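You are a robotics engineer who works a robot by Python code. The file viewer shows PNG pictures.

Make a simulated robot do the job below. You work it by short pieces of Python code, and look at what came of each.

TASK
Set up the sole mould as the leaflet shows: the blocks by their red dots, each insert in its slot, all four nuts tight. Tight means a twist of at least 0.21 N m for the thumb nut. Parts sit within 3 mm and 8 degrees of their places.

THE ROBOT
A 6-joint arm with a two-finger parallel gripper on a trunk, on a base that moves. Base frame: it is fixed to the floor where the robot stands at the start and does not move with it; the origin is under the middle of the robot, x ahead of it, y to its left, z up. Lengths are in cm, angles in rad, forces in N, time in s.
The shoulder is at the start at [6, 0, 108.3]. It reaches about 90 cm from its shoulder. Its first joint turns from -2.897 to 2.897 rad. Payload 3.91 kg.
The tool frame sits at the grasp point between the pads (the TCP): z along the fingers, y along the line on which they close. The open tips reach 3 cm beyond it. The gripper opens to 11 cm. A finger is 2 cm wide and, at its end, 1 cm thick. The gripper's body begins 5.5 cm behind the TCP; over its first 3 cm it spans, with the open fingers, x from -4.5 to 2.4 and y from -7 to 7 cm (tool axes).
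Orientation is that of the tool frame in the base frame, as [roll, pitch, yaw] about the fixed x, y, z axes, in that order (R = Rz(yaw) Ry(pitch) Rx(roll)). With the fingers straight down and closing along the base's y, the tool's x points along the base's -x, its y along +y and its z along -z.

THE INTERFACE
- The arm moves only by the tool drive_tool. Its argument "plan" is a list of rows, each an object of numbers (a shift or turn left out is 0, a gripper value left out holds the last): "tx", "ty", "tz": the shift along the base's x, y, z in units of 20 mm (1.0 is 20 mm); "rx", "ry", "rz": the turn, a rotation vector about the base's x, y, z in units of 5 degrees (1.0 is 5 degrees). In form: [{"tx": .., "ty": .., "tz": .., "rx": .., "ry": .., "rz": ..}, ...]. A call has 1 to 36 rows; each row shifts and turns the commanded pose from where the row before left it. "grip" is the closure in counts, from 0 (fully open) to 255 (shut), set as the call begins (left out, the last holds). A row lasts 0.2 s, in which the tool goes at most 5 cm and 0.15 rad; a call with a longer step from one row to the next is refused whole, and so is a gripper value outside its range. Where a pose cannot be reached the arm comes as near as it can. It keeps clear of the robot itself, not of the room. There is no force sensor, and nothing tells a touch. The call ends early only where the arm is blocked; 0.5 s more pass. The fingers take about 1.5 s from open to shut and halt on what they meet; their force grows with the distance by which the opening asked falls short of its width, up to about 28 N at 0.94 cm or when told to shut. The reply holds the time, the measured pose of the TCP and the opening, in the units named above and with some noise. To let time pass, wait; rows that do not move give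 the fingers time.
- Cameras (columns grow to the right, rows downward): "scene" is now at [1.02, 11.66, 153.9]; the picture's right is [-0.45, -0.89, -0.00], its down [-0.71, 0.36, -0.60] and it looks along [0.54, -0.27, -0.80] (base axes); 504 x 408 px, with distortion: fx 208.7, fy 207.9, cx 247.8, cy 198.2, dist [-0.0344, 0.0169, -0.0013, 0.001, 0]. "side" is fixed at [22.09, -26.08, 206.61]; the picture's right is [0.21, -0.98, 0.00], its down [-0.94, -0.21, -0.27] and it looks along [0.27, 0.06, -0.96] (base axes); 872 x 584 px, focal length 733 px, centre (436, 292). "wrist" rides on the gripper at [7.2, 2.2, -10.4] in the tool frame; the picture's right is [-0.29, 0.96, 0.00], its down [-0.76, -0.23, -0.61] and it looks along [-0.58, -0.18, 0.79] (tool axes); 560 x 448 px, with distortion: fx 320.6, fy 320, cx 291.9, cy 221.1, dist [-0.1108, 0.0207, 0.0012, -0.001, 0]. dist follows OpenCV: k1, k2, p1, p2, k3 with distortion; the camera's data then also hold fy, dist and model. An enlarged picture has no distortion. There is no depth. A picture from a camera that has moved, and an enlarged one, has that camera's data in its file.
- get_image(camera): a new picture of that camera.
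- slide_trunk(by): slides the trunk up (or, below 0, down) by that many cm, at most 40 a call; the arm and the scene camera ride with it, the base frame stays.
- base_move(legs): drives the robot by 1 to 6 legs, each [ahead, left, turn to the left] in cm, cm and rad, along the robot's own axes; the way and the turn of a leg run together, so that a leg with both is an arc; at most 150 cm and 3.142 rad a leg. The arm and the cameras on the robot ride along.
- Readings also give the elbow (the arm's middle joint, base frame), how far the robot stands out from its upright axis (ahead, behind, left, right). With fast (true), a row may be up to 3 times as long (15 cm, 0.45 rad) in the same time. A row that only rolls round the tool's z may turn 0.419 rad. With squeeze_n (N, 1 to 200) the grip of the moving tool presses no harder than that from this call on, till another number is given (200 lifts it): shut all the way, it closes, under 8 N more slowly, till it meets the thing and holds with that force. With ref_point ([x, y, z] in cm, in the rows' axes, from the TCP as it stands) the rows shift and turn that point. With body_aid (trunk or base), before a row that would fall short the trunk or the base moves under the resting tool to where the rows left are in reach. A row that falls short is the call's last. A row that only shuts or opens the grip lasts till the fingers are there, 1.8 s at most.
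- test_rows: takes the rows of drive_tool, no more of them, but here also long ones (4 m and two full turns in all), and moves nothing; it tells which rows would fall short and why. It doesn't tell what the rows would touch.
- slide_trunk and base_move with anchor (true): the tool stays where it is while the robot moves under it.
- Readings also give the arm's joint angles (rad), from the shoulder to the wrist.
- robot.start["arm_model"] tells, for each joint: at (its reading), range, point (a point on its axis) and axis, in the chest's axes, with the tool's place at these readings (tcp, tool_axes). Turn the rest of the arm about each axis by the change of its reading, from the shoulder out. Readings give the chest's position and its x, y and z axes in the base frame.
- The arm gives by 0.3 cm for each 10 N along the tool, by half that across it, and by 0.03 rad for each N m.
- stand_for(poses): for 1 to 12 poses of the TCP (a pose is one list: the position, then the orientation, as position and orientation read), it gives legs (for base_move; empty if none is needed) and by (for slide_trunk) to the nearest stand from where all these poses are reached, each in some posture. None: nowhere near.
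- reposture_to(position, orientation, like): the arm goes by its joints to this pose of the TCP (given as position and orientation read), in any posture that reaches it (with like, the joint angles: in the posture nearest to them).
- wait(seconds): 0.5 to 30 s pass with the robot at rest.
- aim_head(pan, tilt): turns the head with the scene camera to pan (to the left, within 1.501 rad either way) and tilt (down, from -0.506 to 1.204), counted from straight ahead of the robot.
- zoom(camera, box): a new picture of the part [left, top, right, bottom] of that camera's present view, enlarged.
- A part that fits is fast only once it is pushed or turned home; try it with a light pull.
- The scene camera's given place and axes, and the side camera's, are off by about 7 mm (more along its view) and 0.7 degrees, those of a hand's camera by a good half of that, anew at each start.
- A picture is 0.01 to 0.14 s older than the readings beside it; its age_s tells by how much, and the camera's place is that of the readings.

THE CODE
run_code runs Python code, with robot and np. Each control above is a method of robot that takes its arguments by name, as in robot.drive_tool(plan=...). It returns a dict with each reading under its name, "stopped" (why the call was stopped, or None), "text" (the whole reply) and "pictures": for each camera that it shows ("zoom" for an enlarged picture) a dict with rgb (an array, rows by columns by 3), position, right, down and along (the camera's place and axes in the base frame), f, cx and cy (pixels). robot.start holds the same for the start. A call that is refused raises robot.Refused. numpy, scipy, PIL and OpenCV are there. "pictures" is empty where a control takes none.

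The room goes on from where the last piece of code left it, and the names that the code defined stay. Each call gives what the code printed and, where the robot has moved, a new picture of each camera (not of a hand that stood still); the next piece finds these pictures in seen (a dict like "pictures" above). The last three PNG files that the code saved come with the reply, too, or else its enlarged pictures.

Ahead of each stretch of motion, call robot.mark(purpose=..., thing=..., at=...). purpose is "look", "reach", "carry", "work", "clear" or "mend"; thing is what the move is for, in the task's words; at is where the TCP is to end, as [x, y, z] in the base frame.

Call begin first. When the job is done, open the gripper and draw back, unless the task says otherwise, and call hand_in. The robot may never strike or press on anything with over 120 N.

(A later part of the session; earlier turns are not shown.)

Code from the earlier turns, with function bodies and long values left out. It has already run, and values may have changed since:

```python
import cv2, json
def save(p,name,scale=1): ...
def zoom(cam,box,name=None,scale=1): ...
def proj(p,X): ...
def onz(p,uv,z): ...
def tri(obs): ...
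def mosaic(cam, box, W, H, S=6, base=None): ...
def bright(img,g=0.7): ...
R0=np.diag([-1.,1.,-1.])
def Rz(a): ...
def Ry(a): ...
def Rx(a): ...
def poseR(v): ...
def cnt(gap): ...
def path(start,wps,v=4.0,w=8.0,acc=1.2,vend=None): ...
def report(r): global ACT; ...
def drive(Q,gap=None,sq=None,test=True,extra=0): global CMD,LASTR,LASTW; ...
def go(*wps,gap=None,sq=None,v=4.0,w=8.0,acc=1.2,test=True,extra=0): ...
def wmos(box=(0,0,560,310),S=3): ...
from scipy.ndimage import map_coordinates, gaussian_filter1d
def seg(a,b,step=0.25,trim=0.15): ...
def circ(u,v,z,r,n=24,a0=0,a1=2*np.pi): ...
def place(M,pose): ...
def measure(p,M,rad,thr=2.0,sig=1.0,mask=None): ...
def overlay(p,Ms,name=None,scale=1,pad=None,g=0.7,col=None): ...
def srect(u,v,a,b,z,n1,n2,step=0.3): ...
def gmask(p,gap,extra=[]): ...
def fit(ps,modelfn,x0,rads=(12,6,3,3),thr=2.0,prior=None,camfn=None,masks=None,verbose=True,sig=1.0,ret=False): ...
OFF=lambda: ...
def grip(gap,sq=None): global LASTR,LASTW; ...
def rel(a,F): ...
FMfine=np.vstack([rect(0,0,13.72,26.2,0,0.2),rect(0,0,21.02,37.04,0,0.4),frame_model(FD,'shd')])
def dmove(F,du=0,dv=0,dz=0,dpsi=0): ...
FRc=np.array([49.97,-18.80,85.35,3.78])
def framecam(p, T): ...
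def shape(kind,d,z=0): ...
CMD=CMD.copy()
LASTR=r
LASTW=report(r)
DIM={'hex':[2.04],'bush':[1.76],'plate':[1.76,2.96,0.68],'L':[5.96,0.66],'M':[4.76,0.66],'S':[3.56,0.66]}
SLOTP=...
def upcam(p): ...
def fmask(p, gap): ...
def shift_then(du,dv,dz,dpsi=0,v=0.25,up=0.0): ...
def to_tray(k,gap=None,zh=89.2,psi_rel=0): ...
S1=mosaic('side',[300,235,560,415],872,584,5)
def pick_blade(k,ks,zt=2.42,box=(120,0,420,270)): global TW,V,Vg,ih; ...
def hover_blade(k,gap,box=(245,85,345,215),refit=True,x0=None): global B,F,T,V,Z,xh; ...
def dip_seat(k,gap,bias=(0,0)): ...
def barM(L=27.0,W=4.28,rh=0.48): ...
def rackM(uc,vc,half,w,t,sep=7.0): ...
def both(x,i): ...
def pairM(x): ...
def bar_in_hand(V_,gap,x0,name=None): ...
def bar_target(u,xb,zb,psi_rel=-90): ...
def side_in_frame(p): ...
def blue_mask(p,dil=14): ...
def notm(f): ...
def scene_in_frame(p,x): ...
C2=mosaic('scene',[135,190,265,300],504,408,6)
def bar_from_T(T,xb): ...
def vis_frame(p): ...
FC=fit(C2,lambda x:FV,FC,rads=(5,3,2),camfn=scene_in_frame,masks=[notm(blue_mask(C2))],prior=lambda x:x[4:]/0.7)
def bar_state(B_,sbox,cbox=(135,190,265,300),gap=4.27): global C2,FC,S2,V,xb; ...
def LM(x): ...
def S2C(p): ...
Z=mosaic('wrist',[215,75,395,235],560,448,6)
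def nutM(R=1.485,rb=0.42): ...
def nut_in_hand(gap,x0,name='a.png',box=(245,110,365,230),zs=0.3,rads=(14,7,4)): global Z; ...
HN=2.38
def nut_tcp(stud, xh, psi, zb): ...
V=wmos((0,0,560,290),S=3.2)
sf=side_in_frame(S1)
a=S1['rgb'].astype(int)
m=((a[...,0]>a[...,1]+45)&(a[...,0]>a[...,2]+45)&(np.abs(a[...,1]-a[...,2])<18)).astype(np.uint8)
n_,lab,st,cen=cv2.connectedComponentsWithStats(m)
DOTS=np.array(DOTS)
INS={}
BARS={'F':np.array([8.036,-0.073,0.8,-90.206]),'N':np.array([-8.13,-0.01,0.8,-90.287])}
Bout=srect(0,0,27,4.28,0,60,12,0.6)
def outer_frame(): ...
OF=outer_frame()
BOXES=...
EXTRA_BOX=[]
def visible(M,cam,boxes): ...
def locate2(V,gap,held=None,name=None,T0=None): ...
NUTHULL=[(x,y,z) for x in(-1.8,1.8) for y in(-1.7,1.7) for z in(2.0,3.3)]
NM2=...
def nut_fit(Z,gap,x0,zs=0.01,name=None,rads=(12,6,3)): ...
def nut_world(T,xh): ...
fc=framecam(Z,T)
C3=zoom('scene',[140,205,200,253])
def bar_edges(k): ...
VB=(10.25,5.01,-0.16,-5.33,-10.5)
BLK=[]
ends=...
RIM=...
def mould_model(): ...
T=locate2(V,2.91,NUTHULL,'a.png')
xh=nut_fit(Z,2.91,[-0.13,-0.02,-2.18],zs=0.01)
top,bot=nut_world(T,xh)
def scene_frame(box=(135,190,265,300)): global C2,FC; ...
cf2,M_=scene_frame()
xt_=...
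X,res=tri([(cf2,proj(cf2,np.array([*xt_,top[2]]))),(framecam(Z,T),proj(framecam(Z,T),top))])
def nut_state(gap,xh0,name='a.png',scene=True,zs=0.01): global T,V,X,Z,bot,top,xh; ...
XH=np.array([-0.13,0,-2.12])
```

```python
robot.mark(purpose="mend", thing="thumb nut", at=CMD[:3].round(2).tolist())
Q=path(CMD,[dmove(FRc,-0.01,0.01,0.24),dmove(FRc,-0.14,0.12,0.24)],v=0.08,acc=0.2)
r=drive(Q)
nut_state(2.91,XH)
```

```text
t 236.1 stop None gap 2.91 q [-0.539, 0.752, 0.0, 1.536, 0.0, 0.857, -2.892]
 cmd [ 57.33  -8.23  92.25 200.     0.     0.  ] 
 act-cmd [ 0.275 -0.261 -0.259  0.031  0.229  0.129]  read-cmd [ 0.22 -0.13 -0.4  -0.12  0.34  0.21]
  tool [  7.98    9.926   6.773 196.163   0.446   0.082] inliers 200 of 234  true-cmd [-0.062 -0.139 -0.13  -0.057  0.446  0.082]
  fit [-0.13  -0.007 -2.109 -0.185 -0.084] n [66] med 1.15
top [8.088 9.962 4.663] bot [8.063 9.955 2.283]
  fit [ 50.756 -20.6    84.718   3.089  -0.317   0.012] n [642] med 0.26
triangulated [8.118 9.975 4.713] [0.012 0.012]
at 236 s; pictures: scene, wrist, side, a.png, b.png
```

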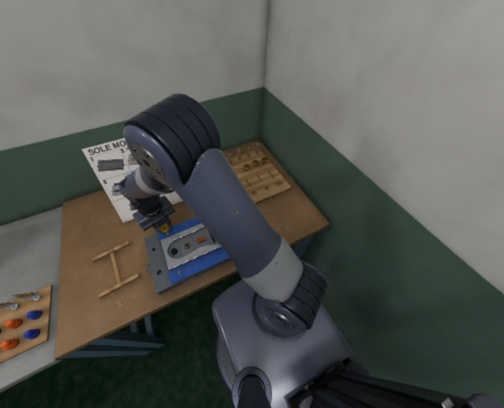

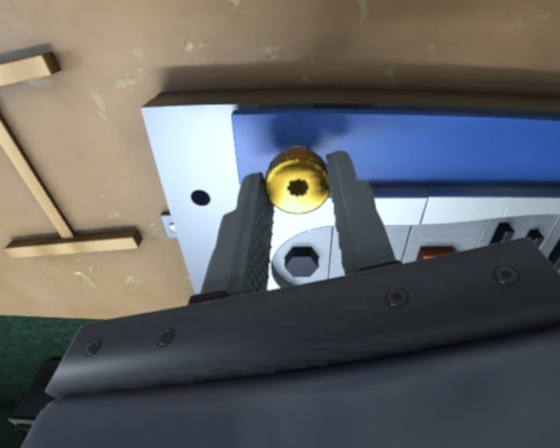

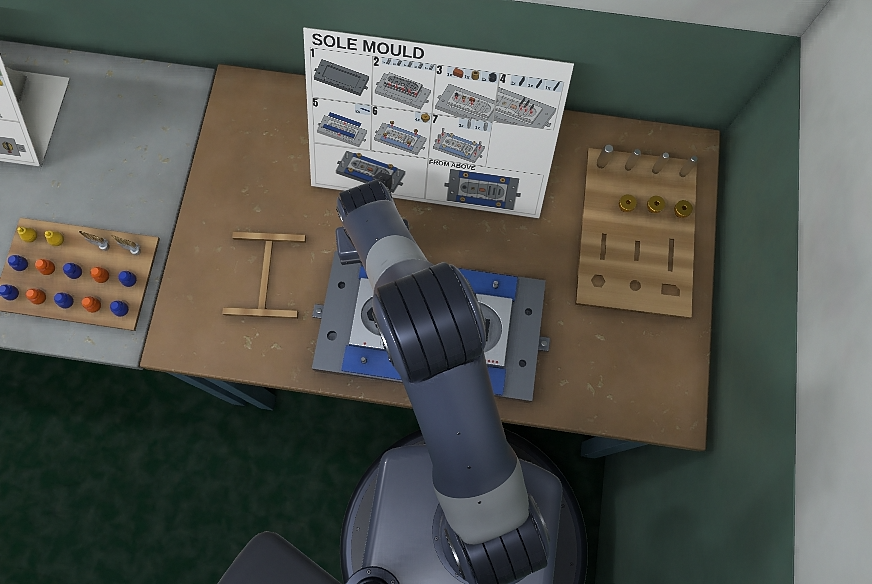

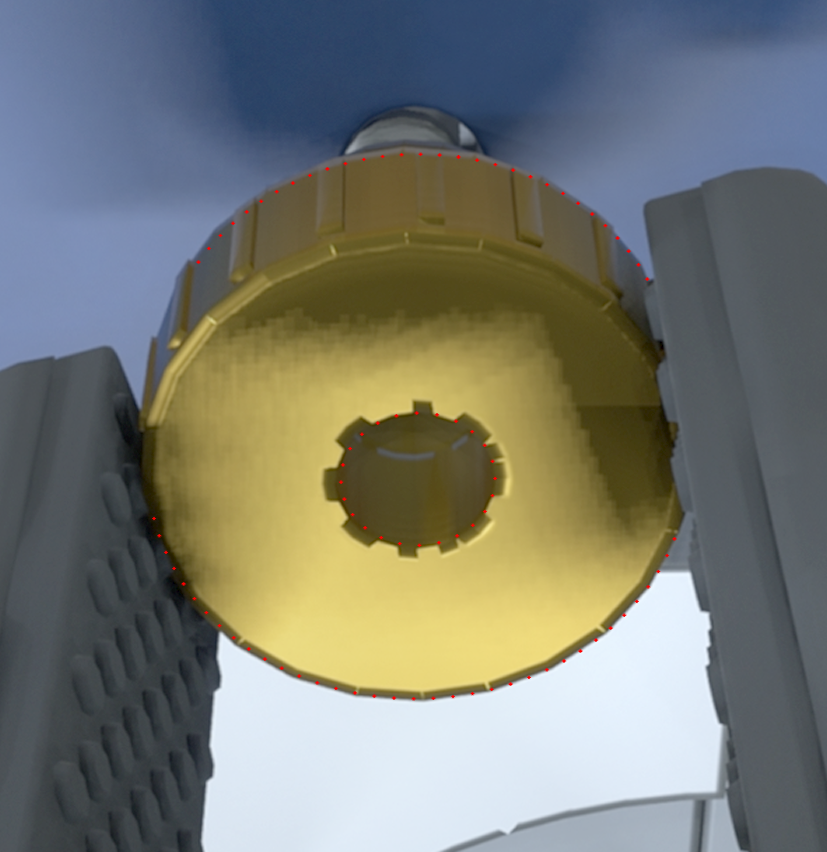

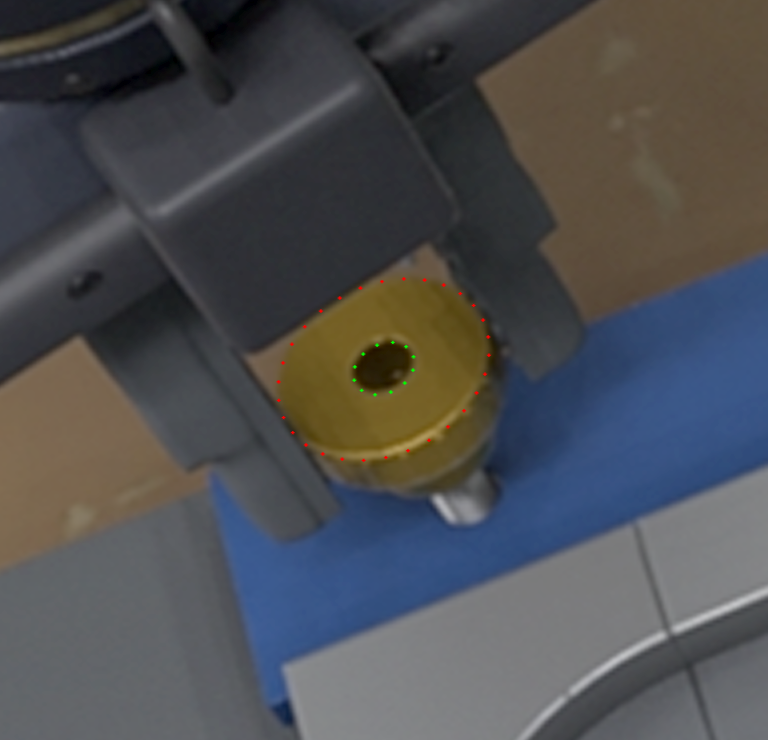

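```python
robot.mark(purpose="carry", thing="thumb nut", at=(CMD[:3]-[0,0,0.45]).round(2).tolist())
r=go(dmove(FRc,0.01,0.02,-0.45),v=0.15,acc=0.2)
nut_state(2.91,XH)
```

```text
t 237.3 stop None gap 2.91 q [-0.541, 0.763, 0.0, 1.536, 0.0, 0.846, -2.892]
 cmd [ 57.34  -8.21  91.8  200.     0.     0.  ] 
 act-cmd [ 0.208 -0.161 -0.348 -0.121  0.165  0.149]  read-cmd [ 0.35 -0.17 -0.26 -0.12  0.34  0.21]
  tool [  7.982   9.995   6.359 196.173   0.475   0.046] inliers 195 of 220  true-cmd [-0.07  -0.09  -0.094 -0.047  0.475  0.046]
  fit [-0.146  0.016 -2.117 -0.04   0.063] n [60] med 1.38
top [ 8.11  10.014  4.241] bot [ 8.091 10.004  1.861]
  fit [ 50.762 -20.609  84.713   3.091  -0.318   0.039] n [645] med 0.25
triangulated [ 8.131 10.037  4.28 ] [0.023 0.023]
at 237 s; pictures: scene, wrist, side, a.png, b.png
```

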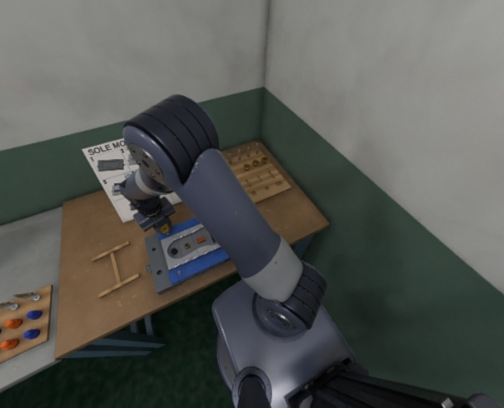

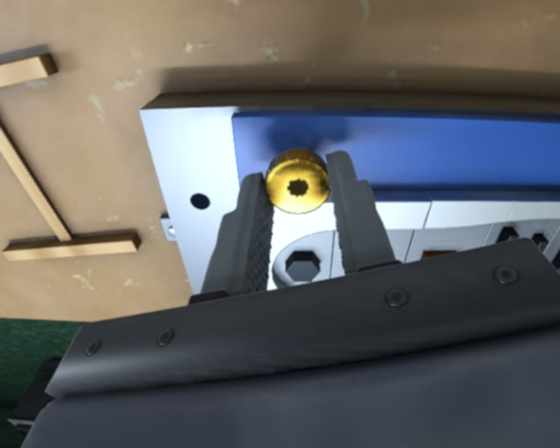

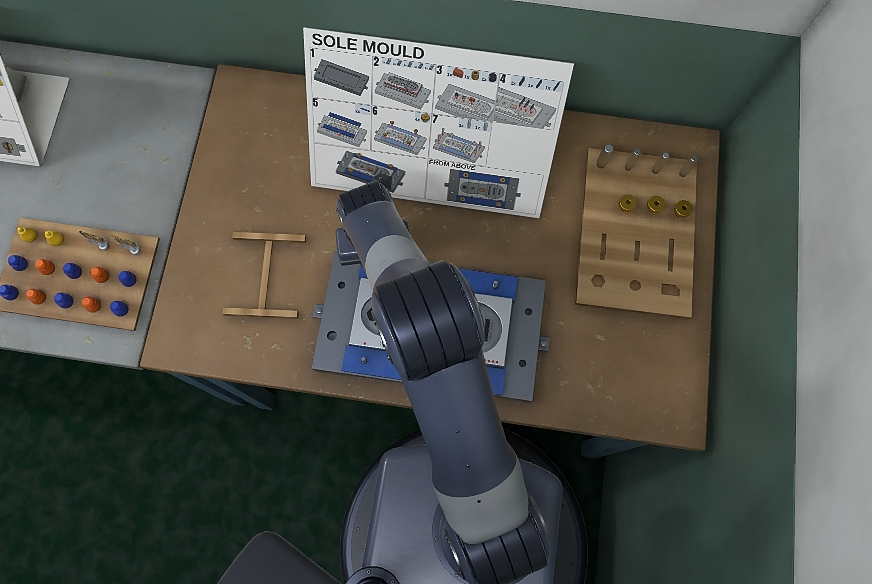

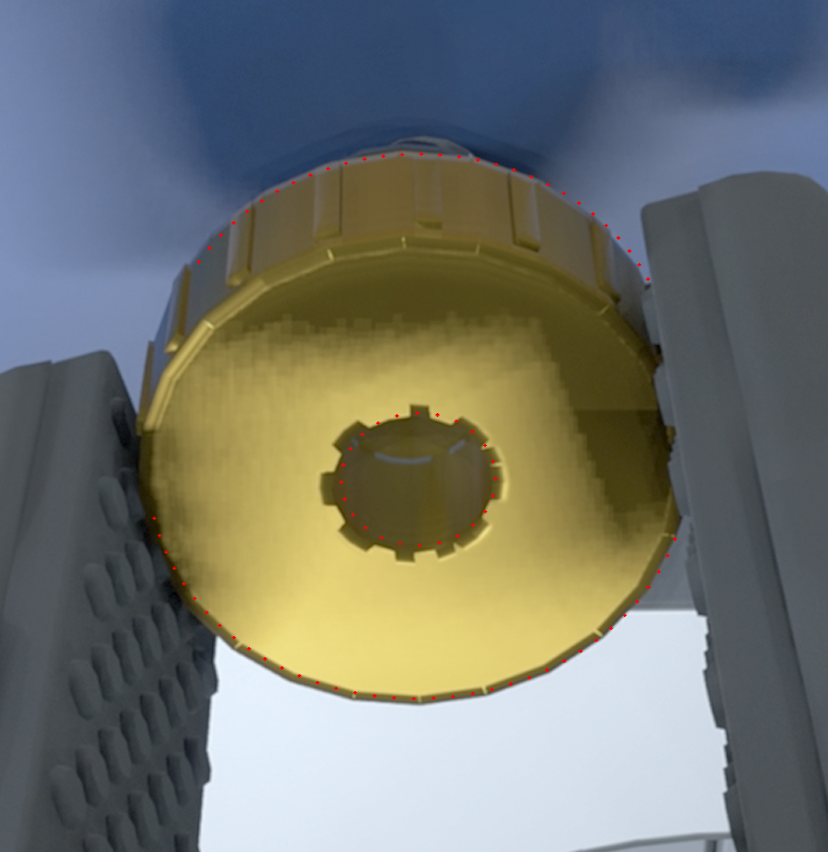

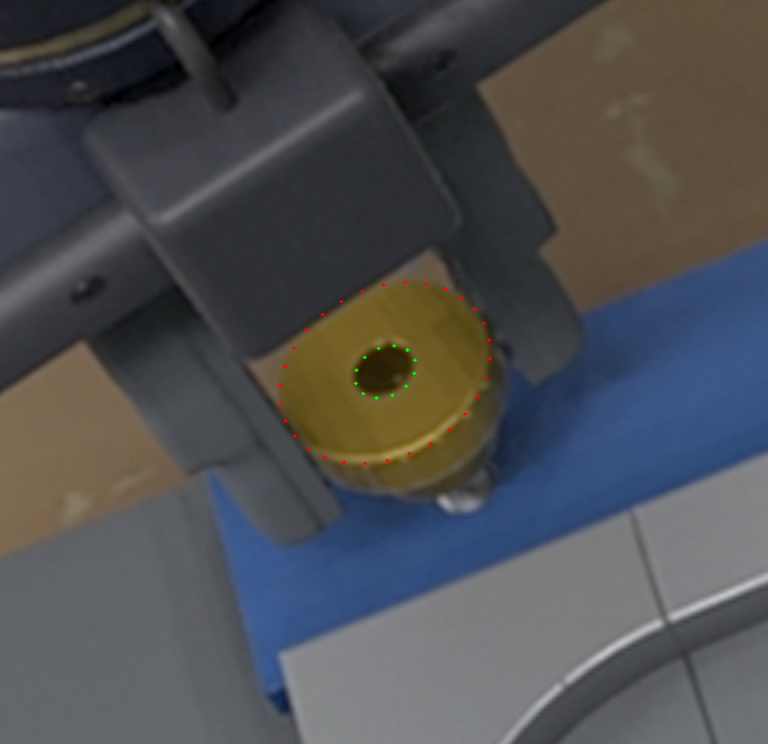

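```python
r=go(dmove(FRc,-0.01,-0.02,-0.45),v=0.15,acc=0.2)
nut_state(2.91,XH)
```

```text
t 238.5 stop None gap 2.91 q [-0.543, 0.771, 0.0, 1.538, -0.002, 0.836, -2.889]
 cmd [ 57.33  -8.23  91.35 200.     0.     0.  ] 
 act-cmd [ 0.157 -0.113 -0.19  -0.118  0.237  0.192]  read-cmd [ 0.15 -0.16 -0.26 -0.12  0.34  0.26]
  tool [  7.955  10.004   5.87  196.169   0.502   0.123] inliers 186 of 206  true-cmd [-0.087 -0.062 -0.133 -0.051  0.502  0.123]
  fit [-0.166 -0.02  -2.126  0.15   0.012] n [65] med 0.69
top [ 8.092 10.06   3.743] bot [ 8.08  10.05   1.363]
  fit [ 50.76  -20.605  84.708   3.092  -0.341   0.035] n [628] med 0.26
triangulated [ 8.115 10.063  3.779] [0.003 0.003]
at 238 s; pictures: scene, wrist, side, a.png, b.png
```

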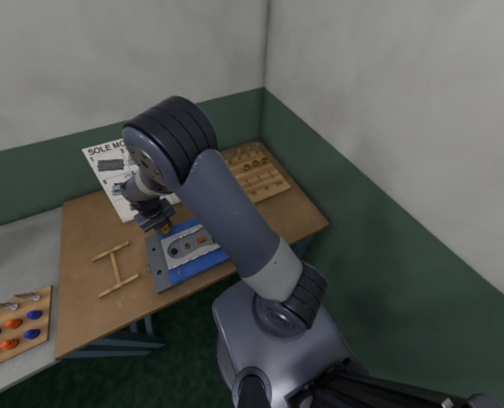

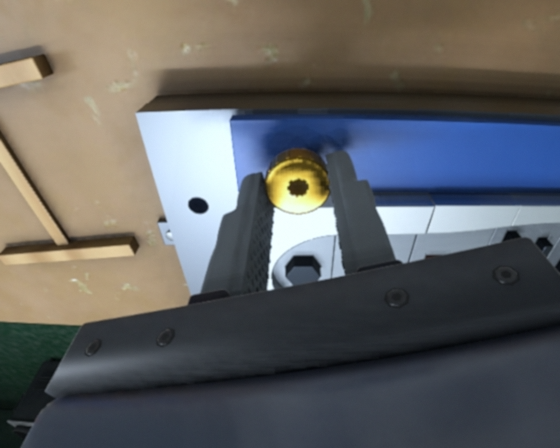

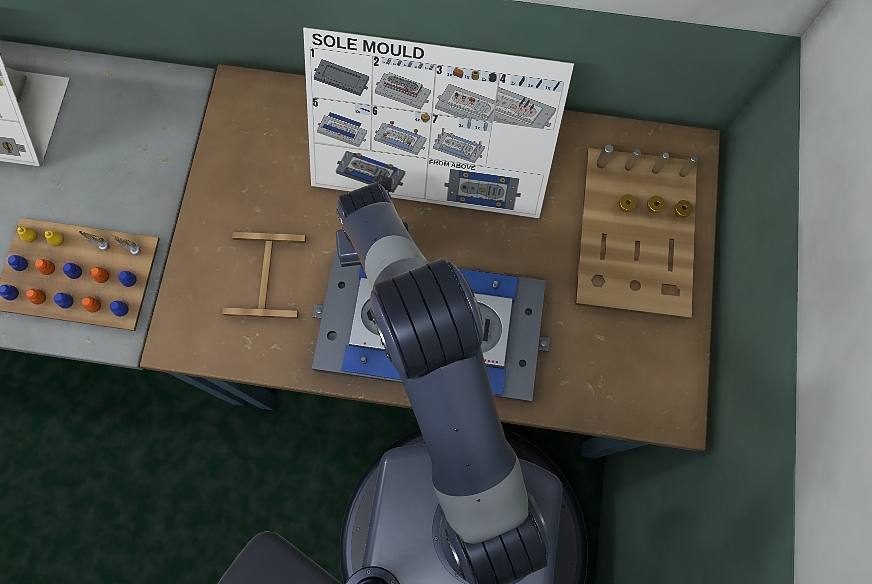

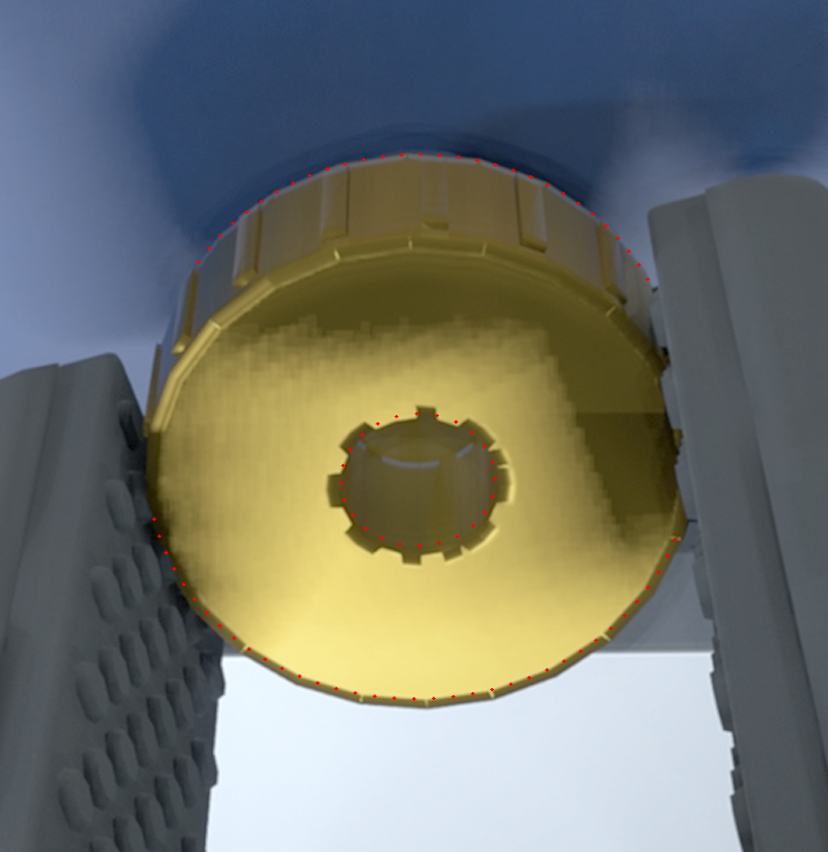

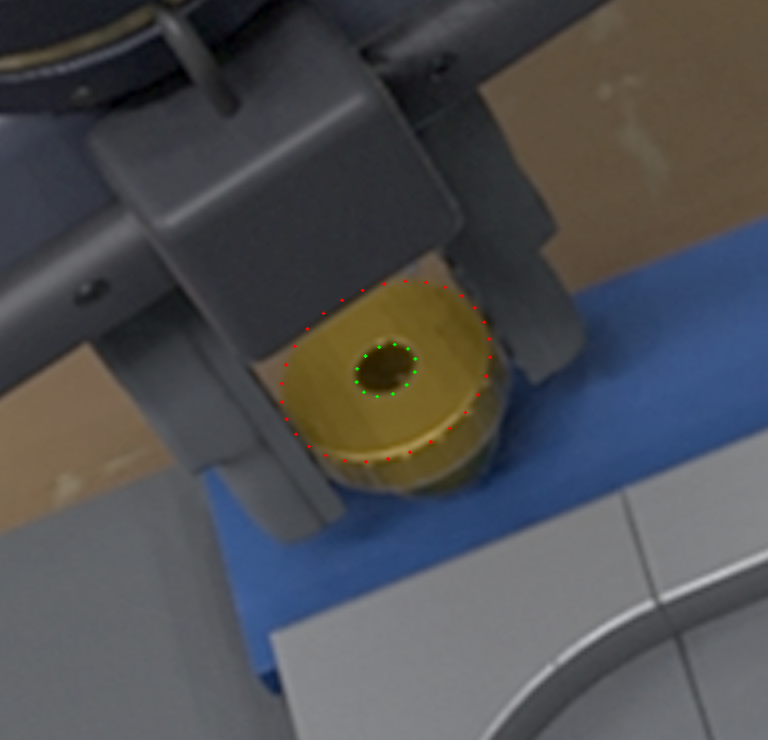

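```python
r=go(dmove(FRc,0.0,-0.04,-0.42),v=0.15,acc=0.2)
nut_state(2.91,XH)
```

```text
t 239.5 stop None gap 2.91 q [-0.541, 0.773, 0.0, 1.538, 0.0, 0.834, -2.892]
 cmd [ 57.33  -8.27  90.93 200.     0.     0.  ] 
 act-cmd [ 0.205  0.004  0.096 -0.053  0.242  0.045]  read-cmd [ 0.17 -0.29  0.06 -0.12  0.34  0.21]
  tool [  7.95    9.959   5.761 196.179   0.515   0.083] inliers 188 of 206  true-cmd [-0.093 -0.066  0.179 -0.041  0.515  0.083]
  fit [-0.167 -0.016 -2.12   0.067  0.016] n [43] med 0.68
top [ 8.088 10.013  3.64 ] bot [ 8.071 10.004  1.26 ]
  fit [ 50.756 -20.605  84.706   3.091  -0.346   0.052] n [627] med 0.25
triangulated [ 8.096 10.017  3.653] [0.004 0.004]
at 240 s; pictures: scene, wrist, side, a.png, b.png
```

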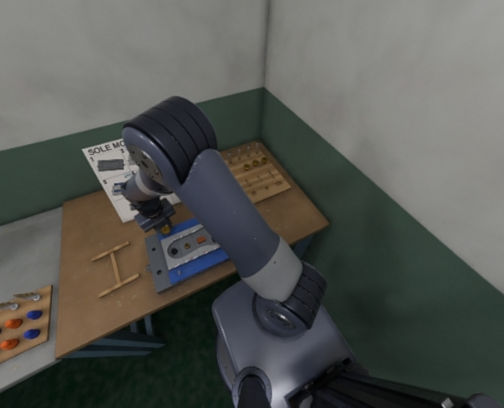

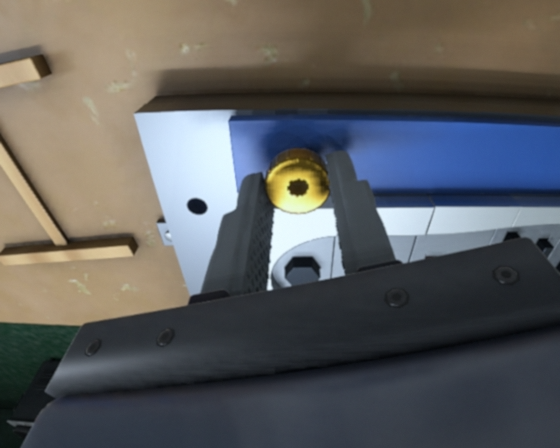

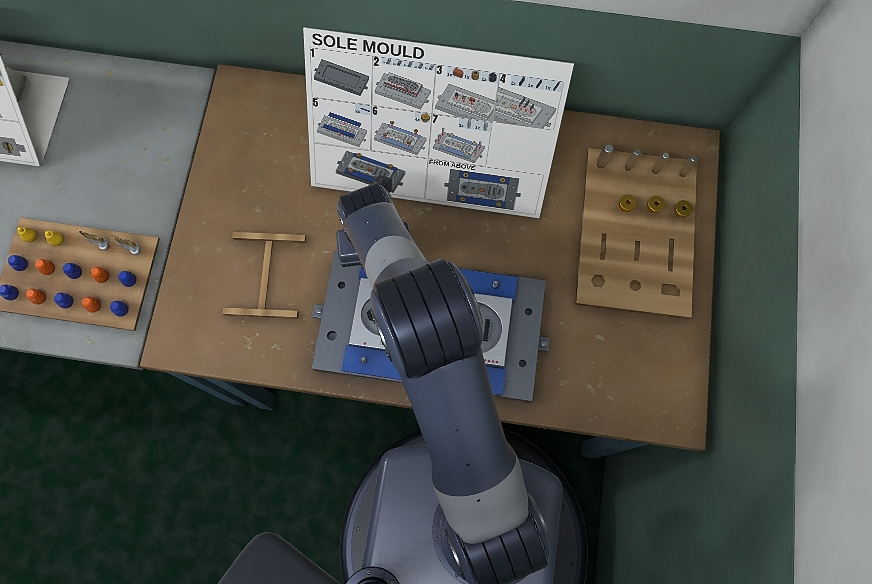

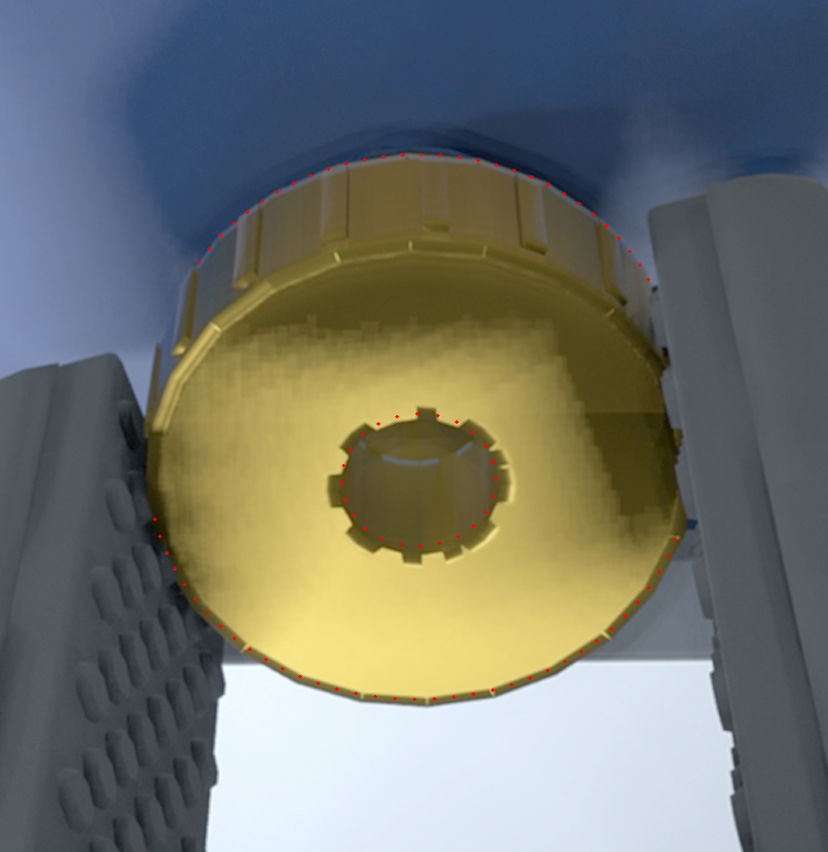

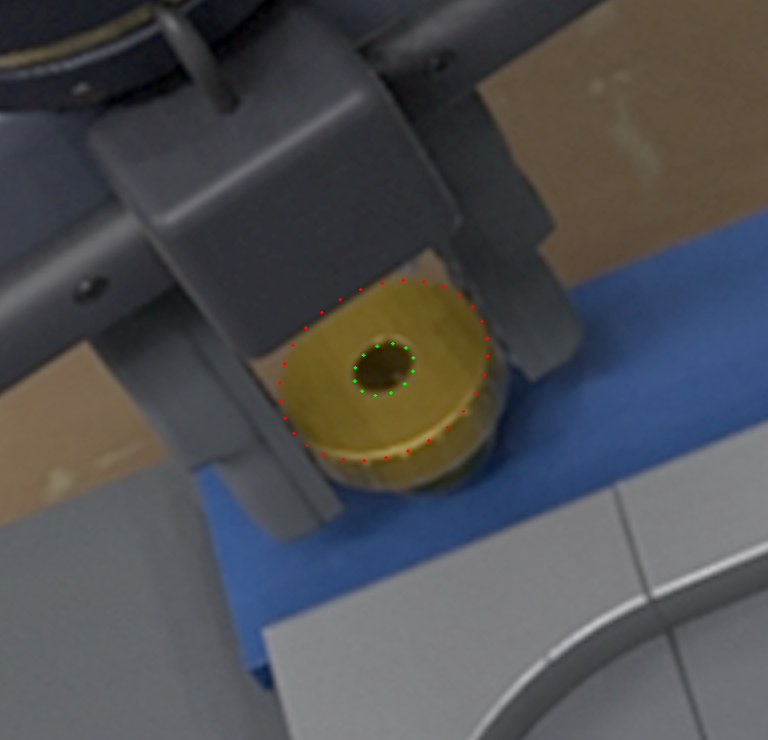

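```python
def roll_rows(dpsi,shift=(0,0,0),wmax=22.0,wend=None):
    # trapezoid in angle; the shift rides in the slow first and last rows
    s=np.sign(dpsi); A=abs(dpsi); up=[4.0,8.3,15.0]; dn=[15.0,8.3,4.0] if wend is None else wend
    up=[min(a,wmax) for a in up]; dn=[min(a,wmax) for a in dn]
    rest=A-sum(up)-sum(dn)
    if rest<0: st=np.array(up+dn)*A/(sum(up)+sum(dn))
    else:
        n=int(np.ceil(rest/wmax)); st=np.array(up+[rest/max(n,1)]*n+dn)
    slow=st<=8.5; rows=[]
    for a,sl in zip(st,slow):
        row={'rz':float(s*a/5)}
        if sl and np.any(shift):
            for k,d in zip(('tx','ty','tz'),shift): row[k]=float(d/2/slow.sum())
        rows.append(row)
    return rows
def roll(dpsi,e=(0,0),shift=(0,0,0),gap=None,sq=None,wmax=22.0,wend=None):
    global CMD,LASTR,LASTW
    rows=roll_rows(dpsi,shift,wmax,wend); assert len(rows)<=36
    ref=Rz(np.radians(CMD[3]))@np.array([e[0],e[1],0.0]); kw={}
    if np.any(ref): kw['ref_point']=ref.tolist()
    if gap is not None: kw['grip']=cnt(gap)
    if sq is not None: kw['squeeze_n']=sq
    r=robot.drive_tool(plan=rows,**kw)
    CMD=CMD.copy(); CMD[:3]+=ref+np.array(shift)-Rz(np.radians(dpsi))@ref; CMD[3]+=dpsi
    LASTR=r; LASTW=report(r); print(' rows',len(rows)); return r
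robot.mark(purpose="work", thing="thumb nut", at=CMD[:3].round(2).tolist())
Zb=Z; xhb=xh.copy()
r=roll(-330,e=(-0.1,0),sq=20,wmax=18)
print(r['text'][:600])
nut_state(r['finger_gap'],xh)
```

```text
t 244.3 stop None gap 2.95 q [-0.539, 0.775, 0.0, 1.539, -0.003, 0.831, 2.866]
 cmd [  57.36   -8.31   90.93 -130.      0.      0.  ] 
 act-cmd [ 0.114 -0.051  0.024  0.028  0.229  0.055]  read-cmd [ 0.16 -0.28 -0.05  0.19  0.34  0.09]
 rows 22
time_s: 244.3
position: [57.52, -8.59, 90.88]
orientation: [3.14, 0.006, 0.876]
finger_gap: 2.95
joint angles: [-0.539, 0.775, 0.0, 1.539, -0.003, 0.831, 2.866]
elbow: [38.96, -21.07, 136.41]
joints allow a turn about the tool's z of: [0.0, -5.76]
trunk travel left (down, up): [-52.3, 6.7]
robot x, y, heading: [13.42, -34.93, 0.056]
stands out: [54.6, 29.6, 29.6, 29.6]
chest position: [13.5, -34.63, 108.22]
chest axes: [[0.9984, 0.0564, -0.0004], [-0.0564, 0.9984, -0.0009], [0.0004, 0.001, 1.0]]
head pan, tilt: [-0.466, 0.923]
  tool [   7.983    9.806    5.641 -133.344    0.033   -0.187] inliers 199 of 233  true-cmd [-0.087 -0.175  0.058  0.436  0.033 -0.187]
  fit [-0.167 -0.025 -2.128  0.189  0.04 ] n [62] med 1.13
top [8.073 9.948 3.513] bot [8.073 9.957 1.133]
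  fit [ 50.764 -20.611  84.703   3.091  -0.327   0.066] n [632] med 0.25
triangulated [8.094 9.986 3.565] [0.022 0.022]
at 244 s; pictures: scene, wrist, side, a.png, b.png
```

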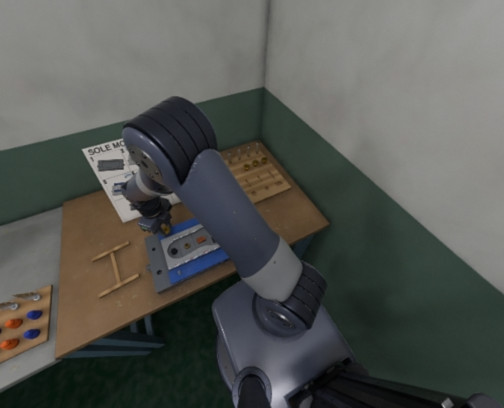

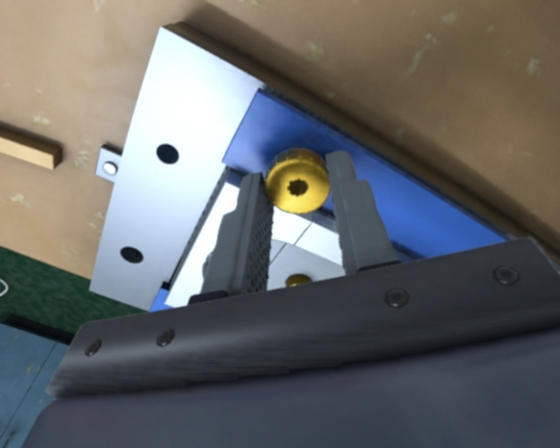

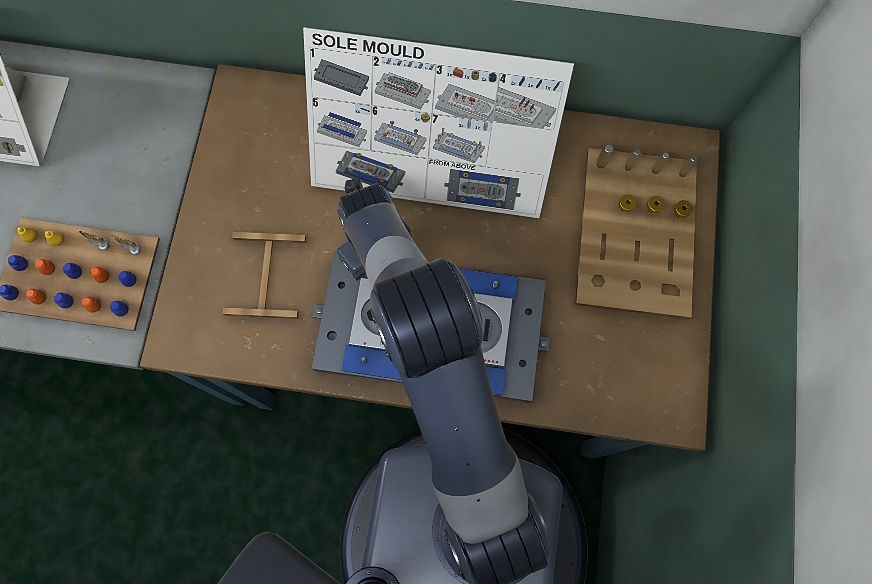

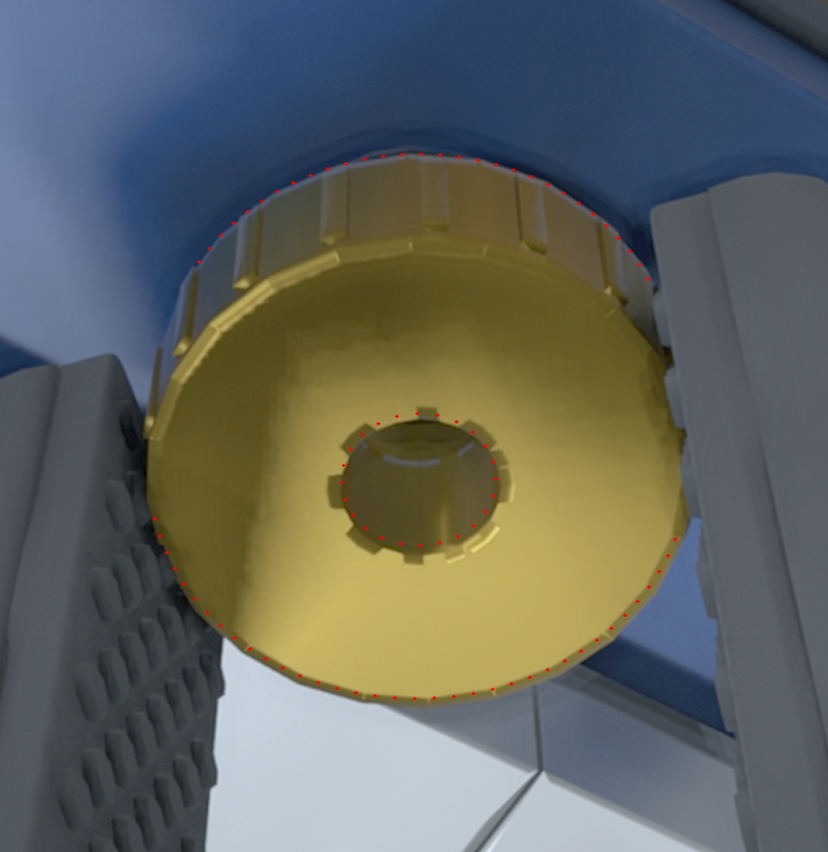

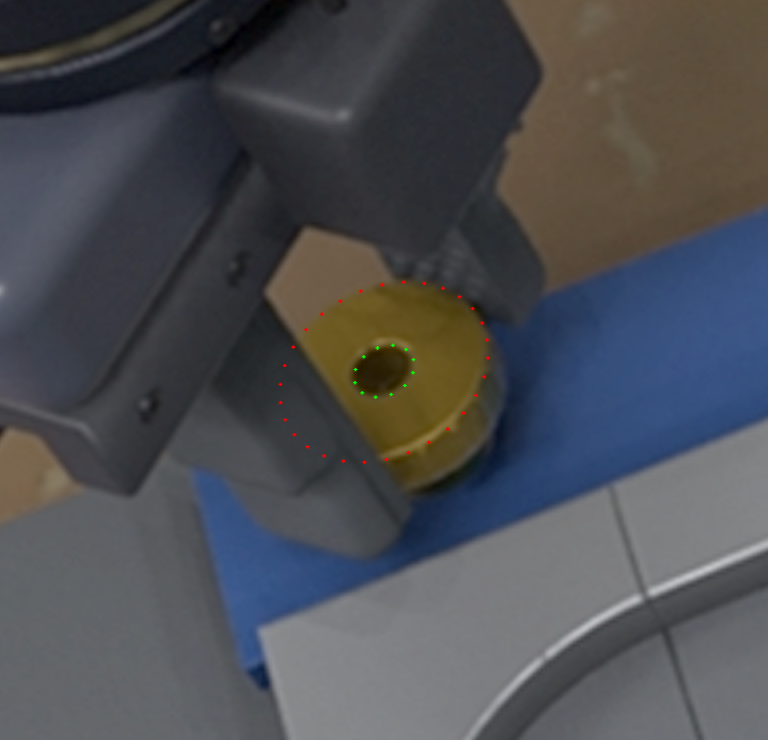

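```python
def unwrap(Z,x):
    q=upcam(Z); th=np.radians(np.arange(0,360,0.5))
    def samp(r,z):
        P=np.stack([x[0]+np.outer(r,np.cos(th)),x[1]+np.outer(r,np.sin(th)),x[2]+np.outer(z,np.ones_like(th))],-1)
        uv=proj(q,P).astype(np.float32); return cv2.remap(Z['rgb'],uv[...,0],uv[...,1],cv2.INTER_LINEAR)
    r=np.linspace(0.36,0.60,30); z=np.linspace(-0.1,-0.9,30)
    return samp(r,0*r),samp(np.full(30,1.5),z)
def nut_turned(A,B_):
    # angle by which the nut turned in the hand's axes from A to B (deg, + = counter-clockwise)
    def prof(im,rows):
        g=im[rows].astype(float).sum(-1).mean(0); g=np.abs(gaussian_filter1d(np.log(g+20),2,order=1,mode='wrap')); g=g/(gaussian_filter1d(g,25,mode='wrap')+1e-4); return g-g.mean()
    a=prof(A[0],slice(11,17)); b=prof(B_[0],slice(11,17))
    c=np.array([(np.roll(a,s)*b).sum() for s in range(720)])/np.sqrt((a*a).sum()*(b*b).sum())
    pk=[i for i in np.argsort(-c) if c[i]>=c[i-1] and c[i]>=c[(i+1)%720]][:3]
    def ph(im):
        g=im[5:25,226:426].astype(float).sum(-1).mean(0); g=np.abs(gaussian_filter1d(np.log(g+20),1.2,order=1)); g=g/(gaussian_filter1d(g,18)+1e-4); t=np.arange(226,426)*0.5
        return np.degrees(np.angle(((g-g.mean())*np.hanning(200)*np.exp(1j*np.radians(20*t))).sum()))/20
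    d=(ph(B_[1])-ph(A[1])+9)%18-9
    print('  nut turned in hand:',[(((i*0.5+180)%360-180),round(c[i],2)) for i in pk],' ribs mod 18:',round(d,2))
    return (pk[0]*0.5+180)%360-180,d
def show_unwrap(L,name='c.png'):
    save(cv2.resize(bright(np.vstack([np.vstack([a,b,np.zeros((3,720,3),np.uint8)]) for a,b in L]),0.7),None,fx=2,fy=2),name)
UW=[unwrap(Zb,xhb),unwrap(Z,xh)]; nut_turned(*UW)
def wind_back(dpsi,shift,e=(-0.08,0)):
    grip(4.0)
    return roll(dpsi,e=e,shift=shift,wmax=23)
r=wind_back(330,(0,0,0.25),e=(-0.1,0))
nut_state(r['finger_gap'],xh+[0,0,-0.06,0,0],zs=0.05)
UW.append(unwrap(Z,xh)); nut_turned(*UW[-2:]); show_unwrap(UW)
```

```text
nut turned in hand: [(np.float64(0.0), np.float64(0.84)), (np.float64(45.5), np.float64(0.34)), (np.float64(-26.5), np.float64(0.26))]  ribs mod 18: 0.36
t 244.8 stop None gap 4.02 q [-0.541, 0.78, 0.0, 1.539, -0.003, 0.829, 2.868]
 cmd [  57.36   -8.31   90.93 -130.      0.      0.  ] 
 act-cmd [ 0.179 -0.053 -0.298  0.109  0.358  0.013]  read-cmd [ 0.28 -0.22 -0.29  0.13  0.4   0.09]
t 248.8 stop None gap 4.02 q [-0.541, 0.777, 0.0, 1.538, 0.002, 0.834, -2.892]
 cmd [ 57.33  -8.27  91.18 200.     0.     0.  ] 
 act-cmd [ 0.291 -0.028 -0.277 -0.054  0.367  0.012]  read-cmd [ 0.25 -0.19 -0.33 -0.06  0.4   0.09]
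 rows 18
  tool [  7.965   9.932   5.663 195.99    0.516  -0.027] inliers 167 of 187  true-cmd [-0.077 -0.093 -0.17  -0.23   0.516 -0.027]
  fit [-0.121 -0.04  -2.213 -0.007 -0.027] n [73] med 0.7
top [8.051 9.999 3.449] bot [8.03  9.996 1.069]
  fit [ 50.758 -20.602  84.702   3.091  -0.326   0.044] n [623] med 0.26
triangulated [ 8.1   10.013  3.53 ] [0.013 0.013]
  nut turned in hand: [(np.float64(-14.5), np.float64(0.51)), (np.float64(34.5), np.float64(0.25)), (np.float64(173.5), np.float64(0.25))]  ribs mod 18: -7.71
at 249 s; pictures: scene, wrist, side, a.png, b.png, c.png
```

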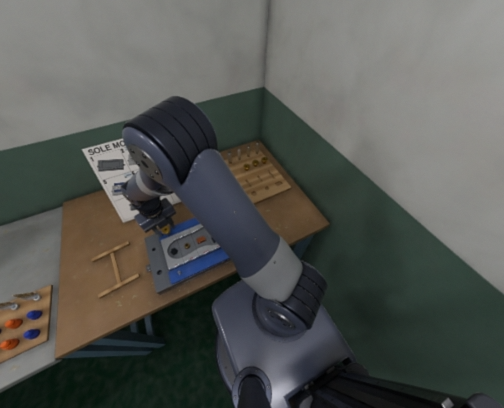

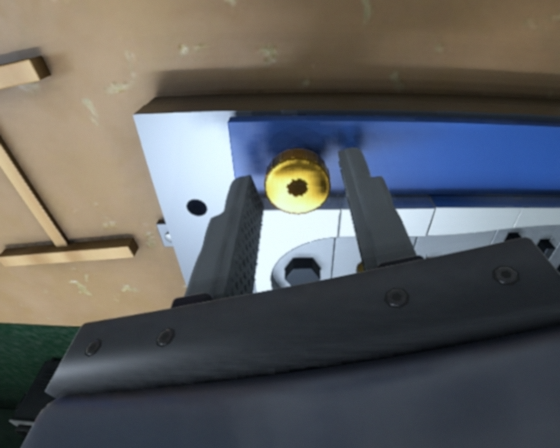

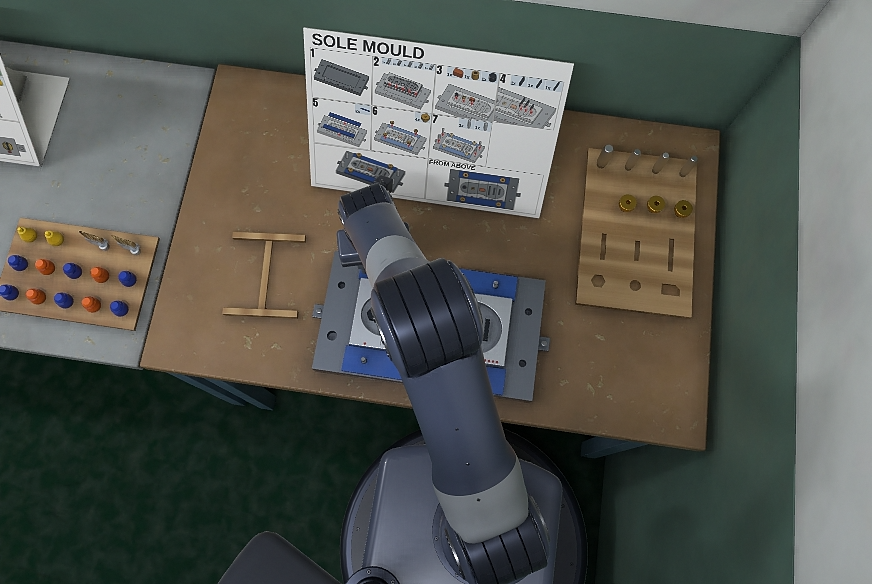

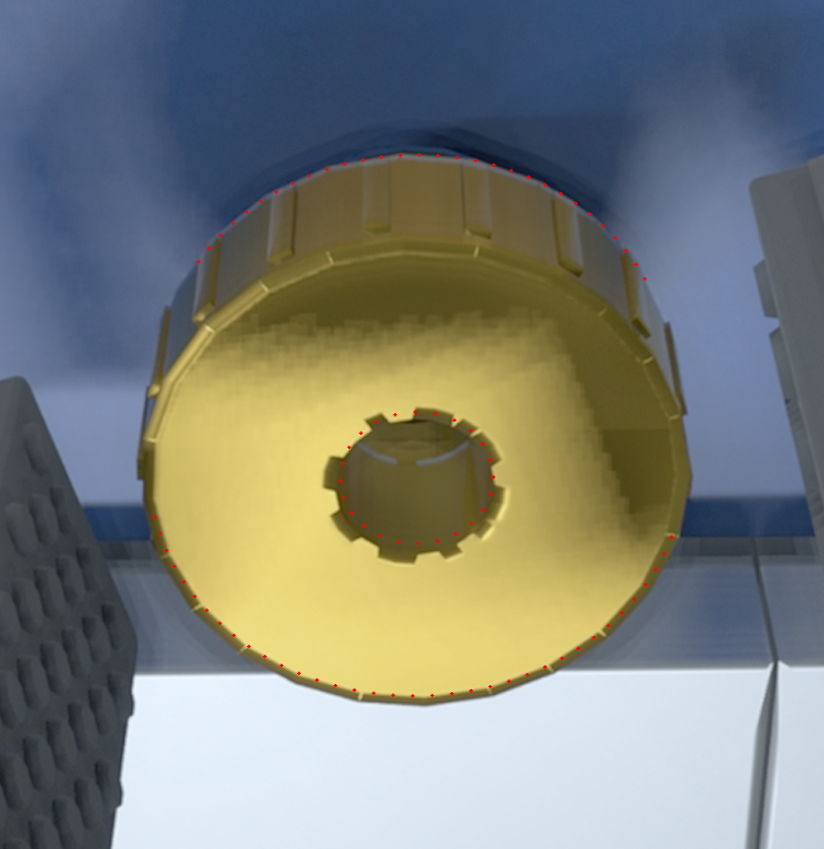

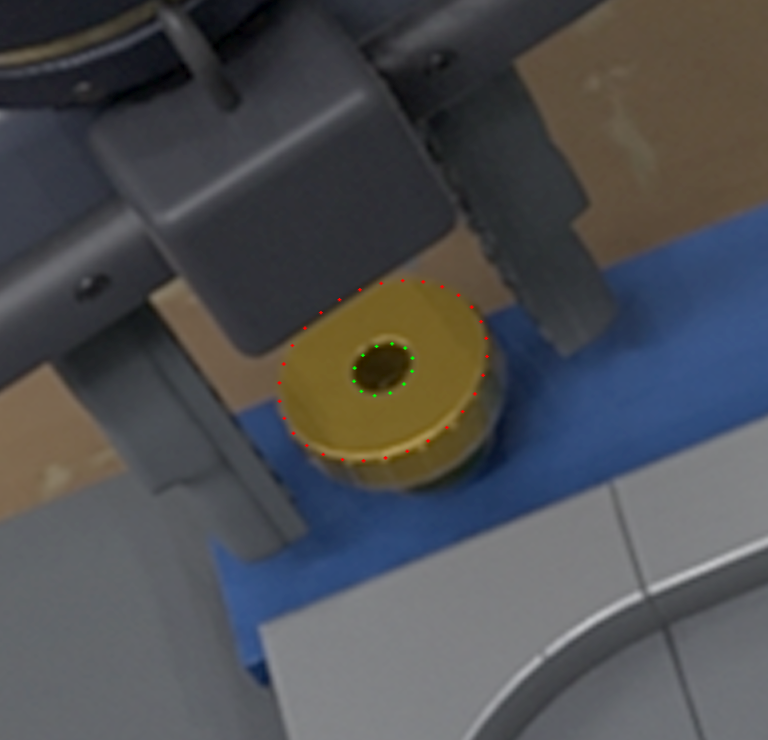

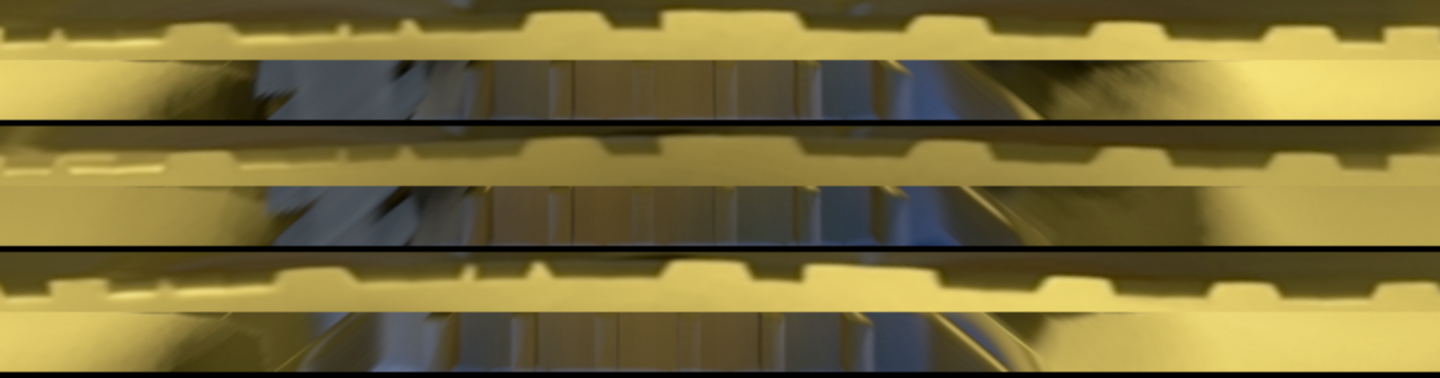

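```python
def bore_centre(Z,x):
    q=upcam(Z); y=fit(q,lambda y:circ(y[0],y[1],x[2]-0.02,0.425,48),x[:2],rads=(8,4,3),thr=0.8,verbose=False); return np.array([*y,x[2]])
def nut_turned(A,B_):
    def prof(im,rows):
        g=im[rows].astype(float).sum(-1).mean(0); g=np.abs(gaussian_filter1d(np.log(g+20),2,order=1,mode='wrap')); g=g/(gaussian_filter1d(g,25,mode='wrap')+1e-4); return g-g.mean()
    a=prof(A[0],slice(11,17)); b=prof(B_[0],slice(11,17))
    c=np.array([(np.roll(a,s)*b).sum() for s in range(720)])/np.sqrt((a*a).sum()*(b*b).sum())
    pk=[i for i in np.argsort(-c) if c[i]>=c[i-1] and c[i]>=c[(i+1)%720]][:3]
    print('  nut turned in hand:',[(float((i*0.5+180)%360-180),float(round(c[i],2))) for i in pk])
    return (pk[0]*0.5+180)%360-180,c[pk[0]]
def snap(gap):
    Zs=mosaic('wrist',[245,110,365,230],560,448,6); x=nut_fit(Zs,gap,xh,zs=0.02); return unwrap(Zs,bore_centre(Zs,x))
def stroke(dpsi,dz,sq=20,e=(-0.08,0),wmax=18,wend=None):
    r=grip(0,sq=sq); assert 2.7<r['finger_gap']<3.15
    A=snap(r['finger_gap'])
    r=roll(dpsi,e=e,shift=(0,0,dz),wmax=wmax,wend=wend)
    nut_state(r['finger_gap'],xh,zs=0.02)
    B_=unwrap(Z,bore_centre(Z,xh)); UW.extend([A,B_]); return nut_turned(A,B_)
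UW=[]
s=stroke(-335,-0.115)
if abs(s[0])<3 and s[1]>0.5:
    wind_back(340,(0,0,0.0))
    s=stroke(-340,-0.12)
show_unwrap(UW)
```

```text
t 250.4 stop None gap 2.85 q [-0.539, 0.777, 0.0, 1.538, 0.003, 0.834, -2.897]
 cmd [ 57.33  -8.27  91.18 200.     0.     0.  ] 
 act-cmd [ 0.264 -0.038 -0.284  0.045  0.435 -0.094]  read-cmd [ 0.22 -0.21 -0.34  0.05  0.52 -0.03]
  fit [-0.131 -0.026 -2.204 -0.026 -0.033] n [68] med 0.73
t 255.1 stop None gap 2.85 q [-0.539, 0.78, 0.0, 1.536, 0.002, 0.836, 2.948]
 cmd [  57.35   -8.3    91.07 -135.      0.      0.  ] 
 act-cmd [ 0.151 -0.214 -0.242  0.199  0.63  -0.156]  read-cmd [ 0.31 -0.17 -0.26  0.21  0.57 -0.03]
 rows 22
  tool [   7.993    9.86     5.506 -138.085    0.59    -0.318] inliers 214 of 239  true-cmd [-0.066 -0.135 -0.211  0.695  0.59  -0.318]
  fit [-0.126 -0.038 -2.209  0.003  0.012] n [59] med 0.64
top [8.036 9.966 3.297] bot [8.009 9.96  0.917]
  fit [ 50.762 -20.612  84.708   3.098  -0.323   0.054] n [630] med 0.26
triangulated [ 8.103 10.005  3.419] [0.004 0.004]
  nut turned in hand: [(-0.5, 0.96), (45.5, 0.43), (-47.5, 0.41)]
t 255.7 stop None gap 4.02 q [-0.539, 0.78, 0.0, 1.534, 0.0, 0.838, 2.948]
 cmd [  57.35   -8.3    91.07 -135.      0.      0.  ] 
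 act-cmd [ 0.183 -0.206 -0.223  0.205  0.707 -0.144]  read-cmd [ 0.34 -0.17 -0.24  0.21  0.69 -0.03]
t 260.0 stop None gap 4.02 q [-0.538, 0.777, 0.0, 1.539, 0.005, 0.831, -2.99]
 cmd [ 57.34  -8.27  91.07 205.     0.     0.  ] 
 act-cmd [ 0.274 -0.134 -0.268  0.212  0.395  0.002]  read-cmd [ 0.31 -0.22 -0.21  0.27  0.34 -0.09]
 rows 19
t 260.9 stop None gap 2.92 q [-0.539, 0.778, 0.0, 1.536, 0.003, 0.834, -2.979]
 cmd [ 57.34  -8.27  91.07 205.     0.     0.  ] 
 act-cmd [ 0.26  -0.101 -0.286 -0.301  0.501  0.042]  read-cmd [ 0.29 -0.22 -0.27 -0.25  0.52  0.09]
  fit [-0.118 -0.023 -2.237  0.123  0.031] n [70] med 0.83
t 265.7 stop None gap 2.91 q [-0.539, 0.78, 0.0, 1.538, -0.002, 0.831, 2.953]
 cmd [  57.35   -8.3    90.95 -135.      0.      0.  ] 
 act-cmd [ 0.157 -0.03  -0.21   0.096  0.458  0.002]  read-cmd [ 0.33 -0.29 -0.27 -0.02  0.52 -0.02]
 rows 22
  tool [   8.008    9.881    5.457 -138.148    0.427   -0.187] inliers 210 of 236  true-cmd [-0.051 -0.114 -0.14   0.632  0.427 -0.187]
  fit [-0.117 -0.03  -2.237  0.133  0.042] n [70] med 0.8
top [8.057 9.975 3.22 ] bot [8.044 9.971 0.84 ]
  fit [ 50.767 -20.608  84.708   3.086  -0.316   0.036] n [626] med 0.25
triangulated [ 8.103 10.003  3.304] [0.004 0.004]
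  nut turned in hand: [(0.5, 0.93), (46.5, 0.49), (-46.0, 0.41)]
at 266 s; pictures: scene, wrist, side, a.png, b.png, c.png
```

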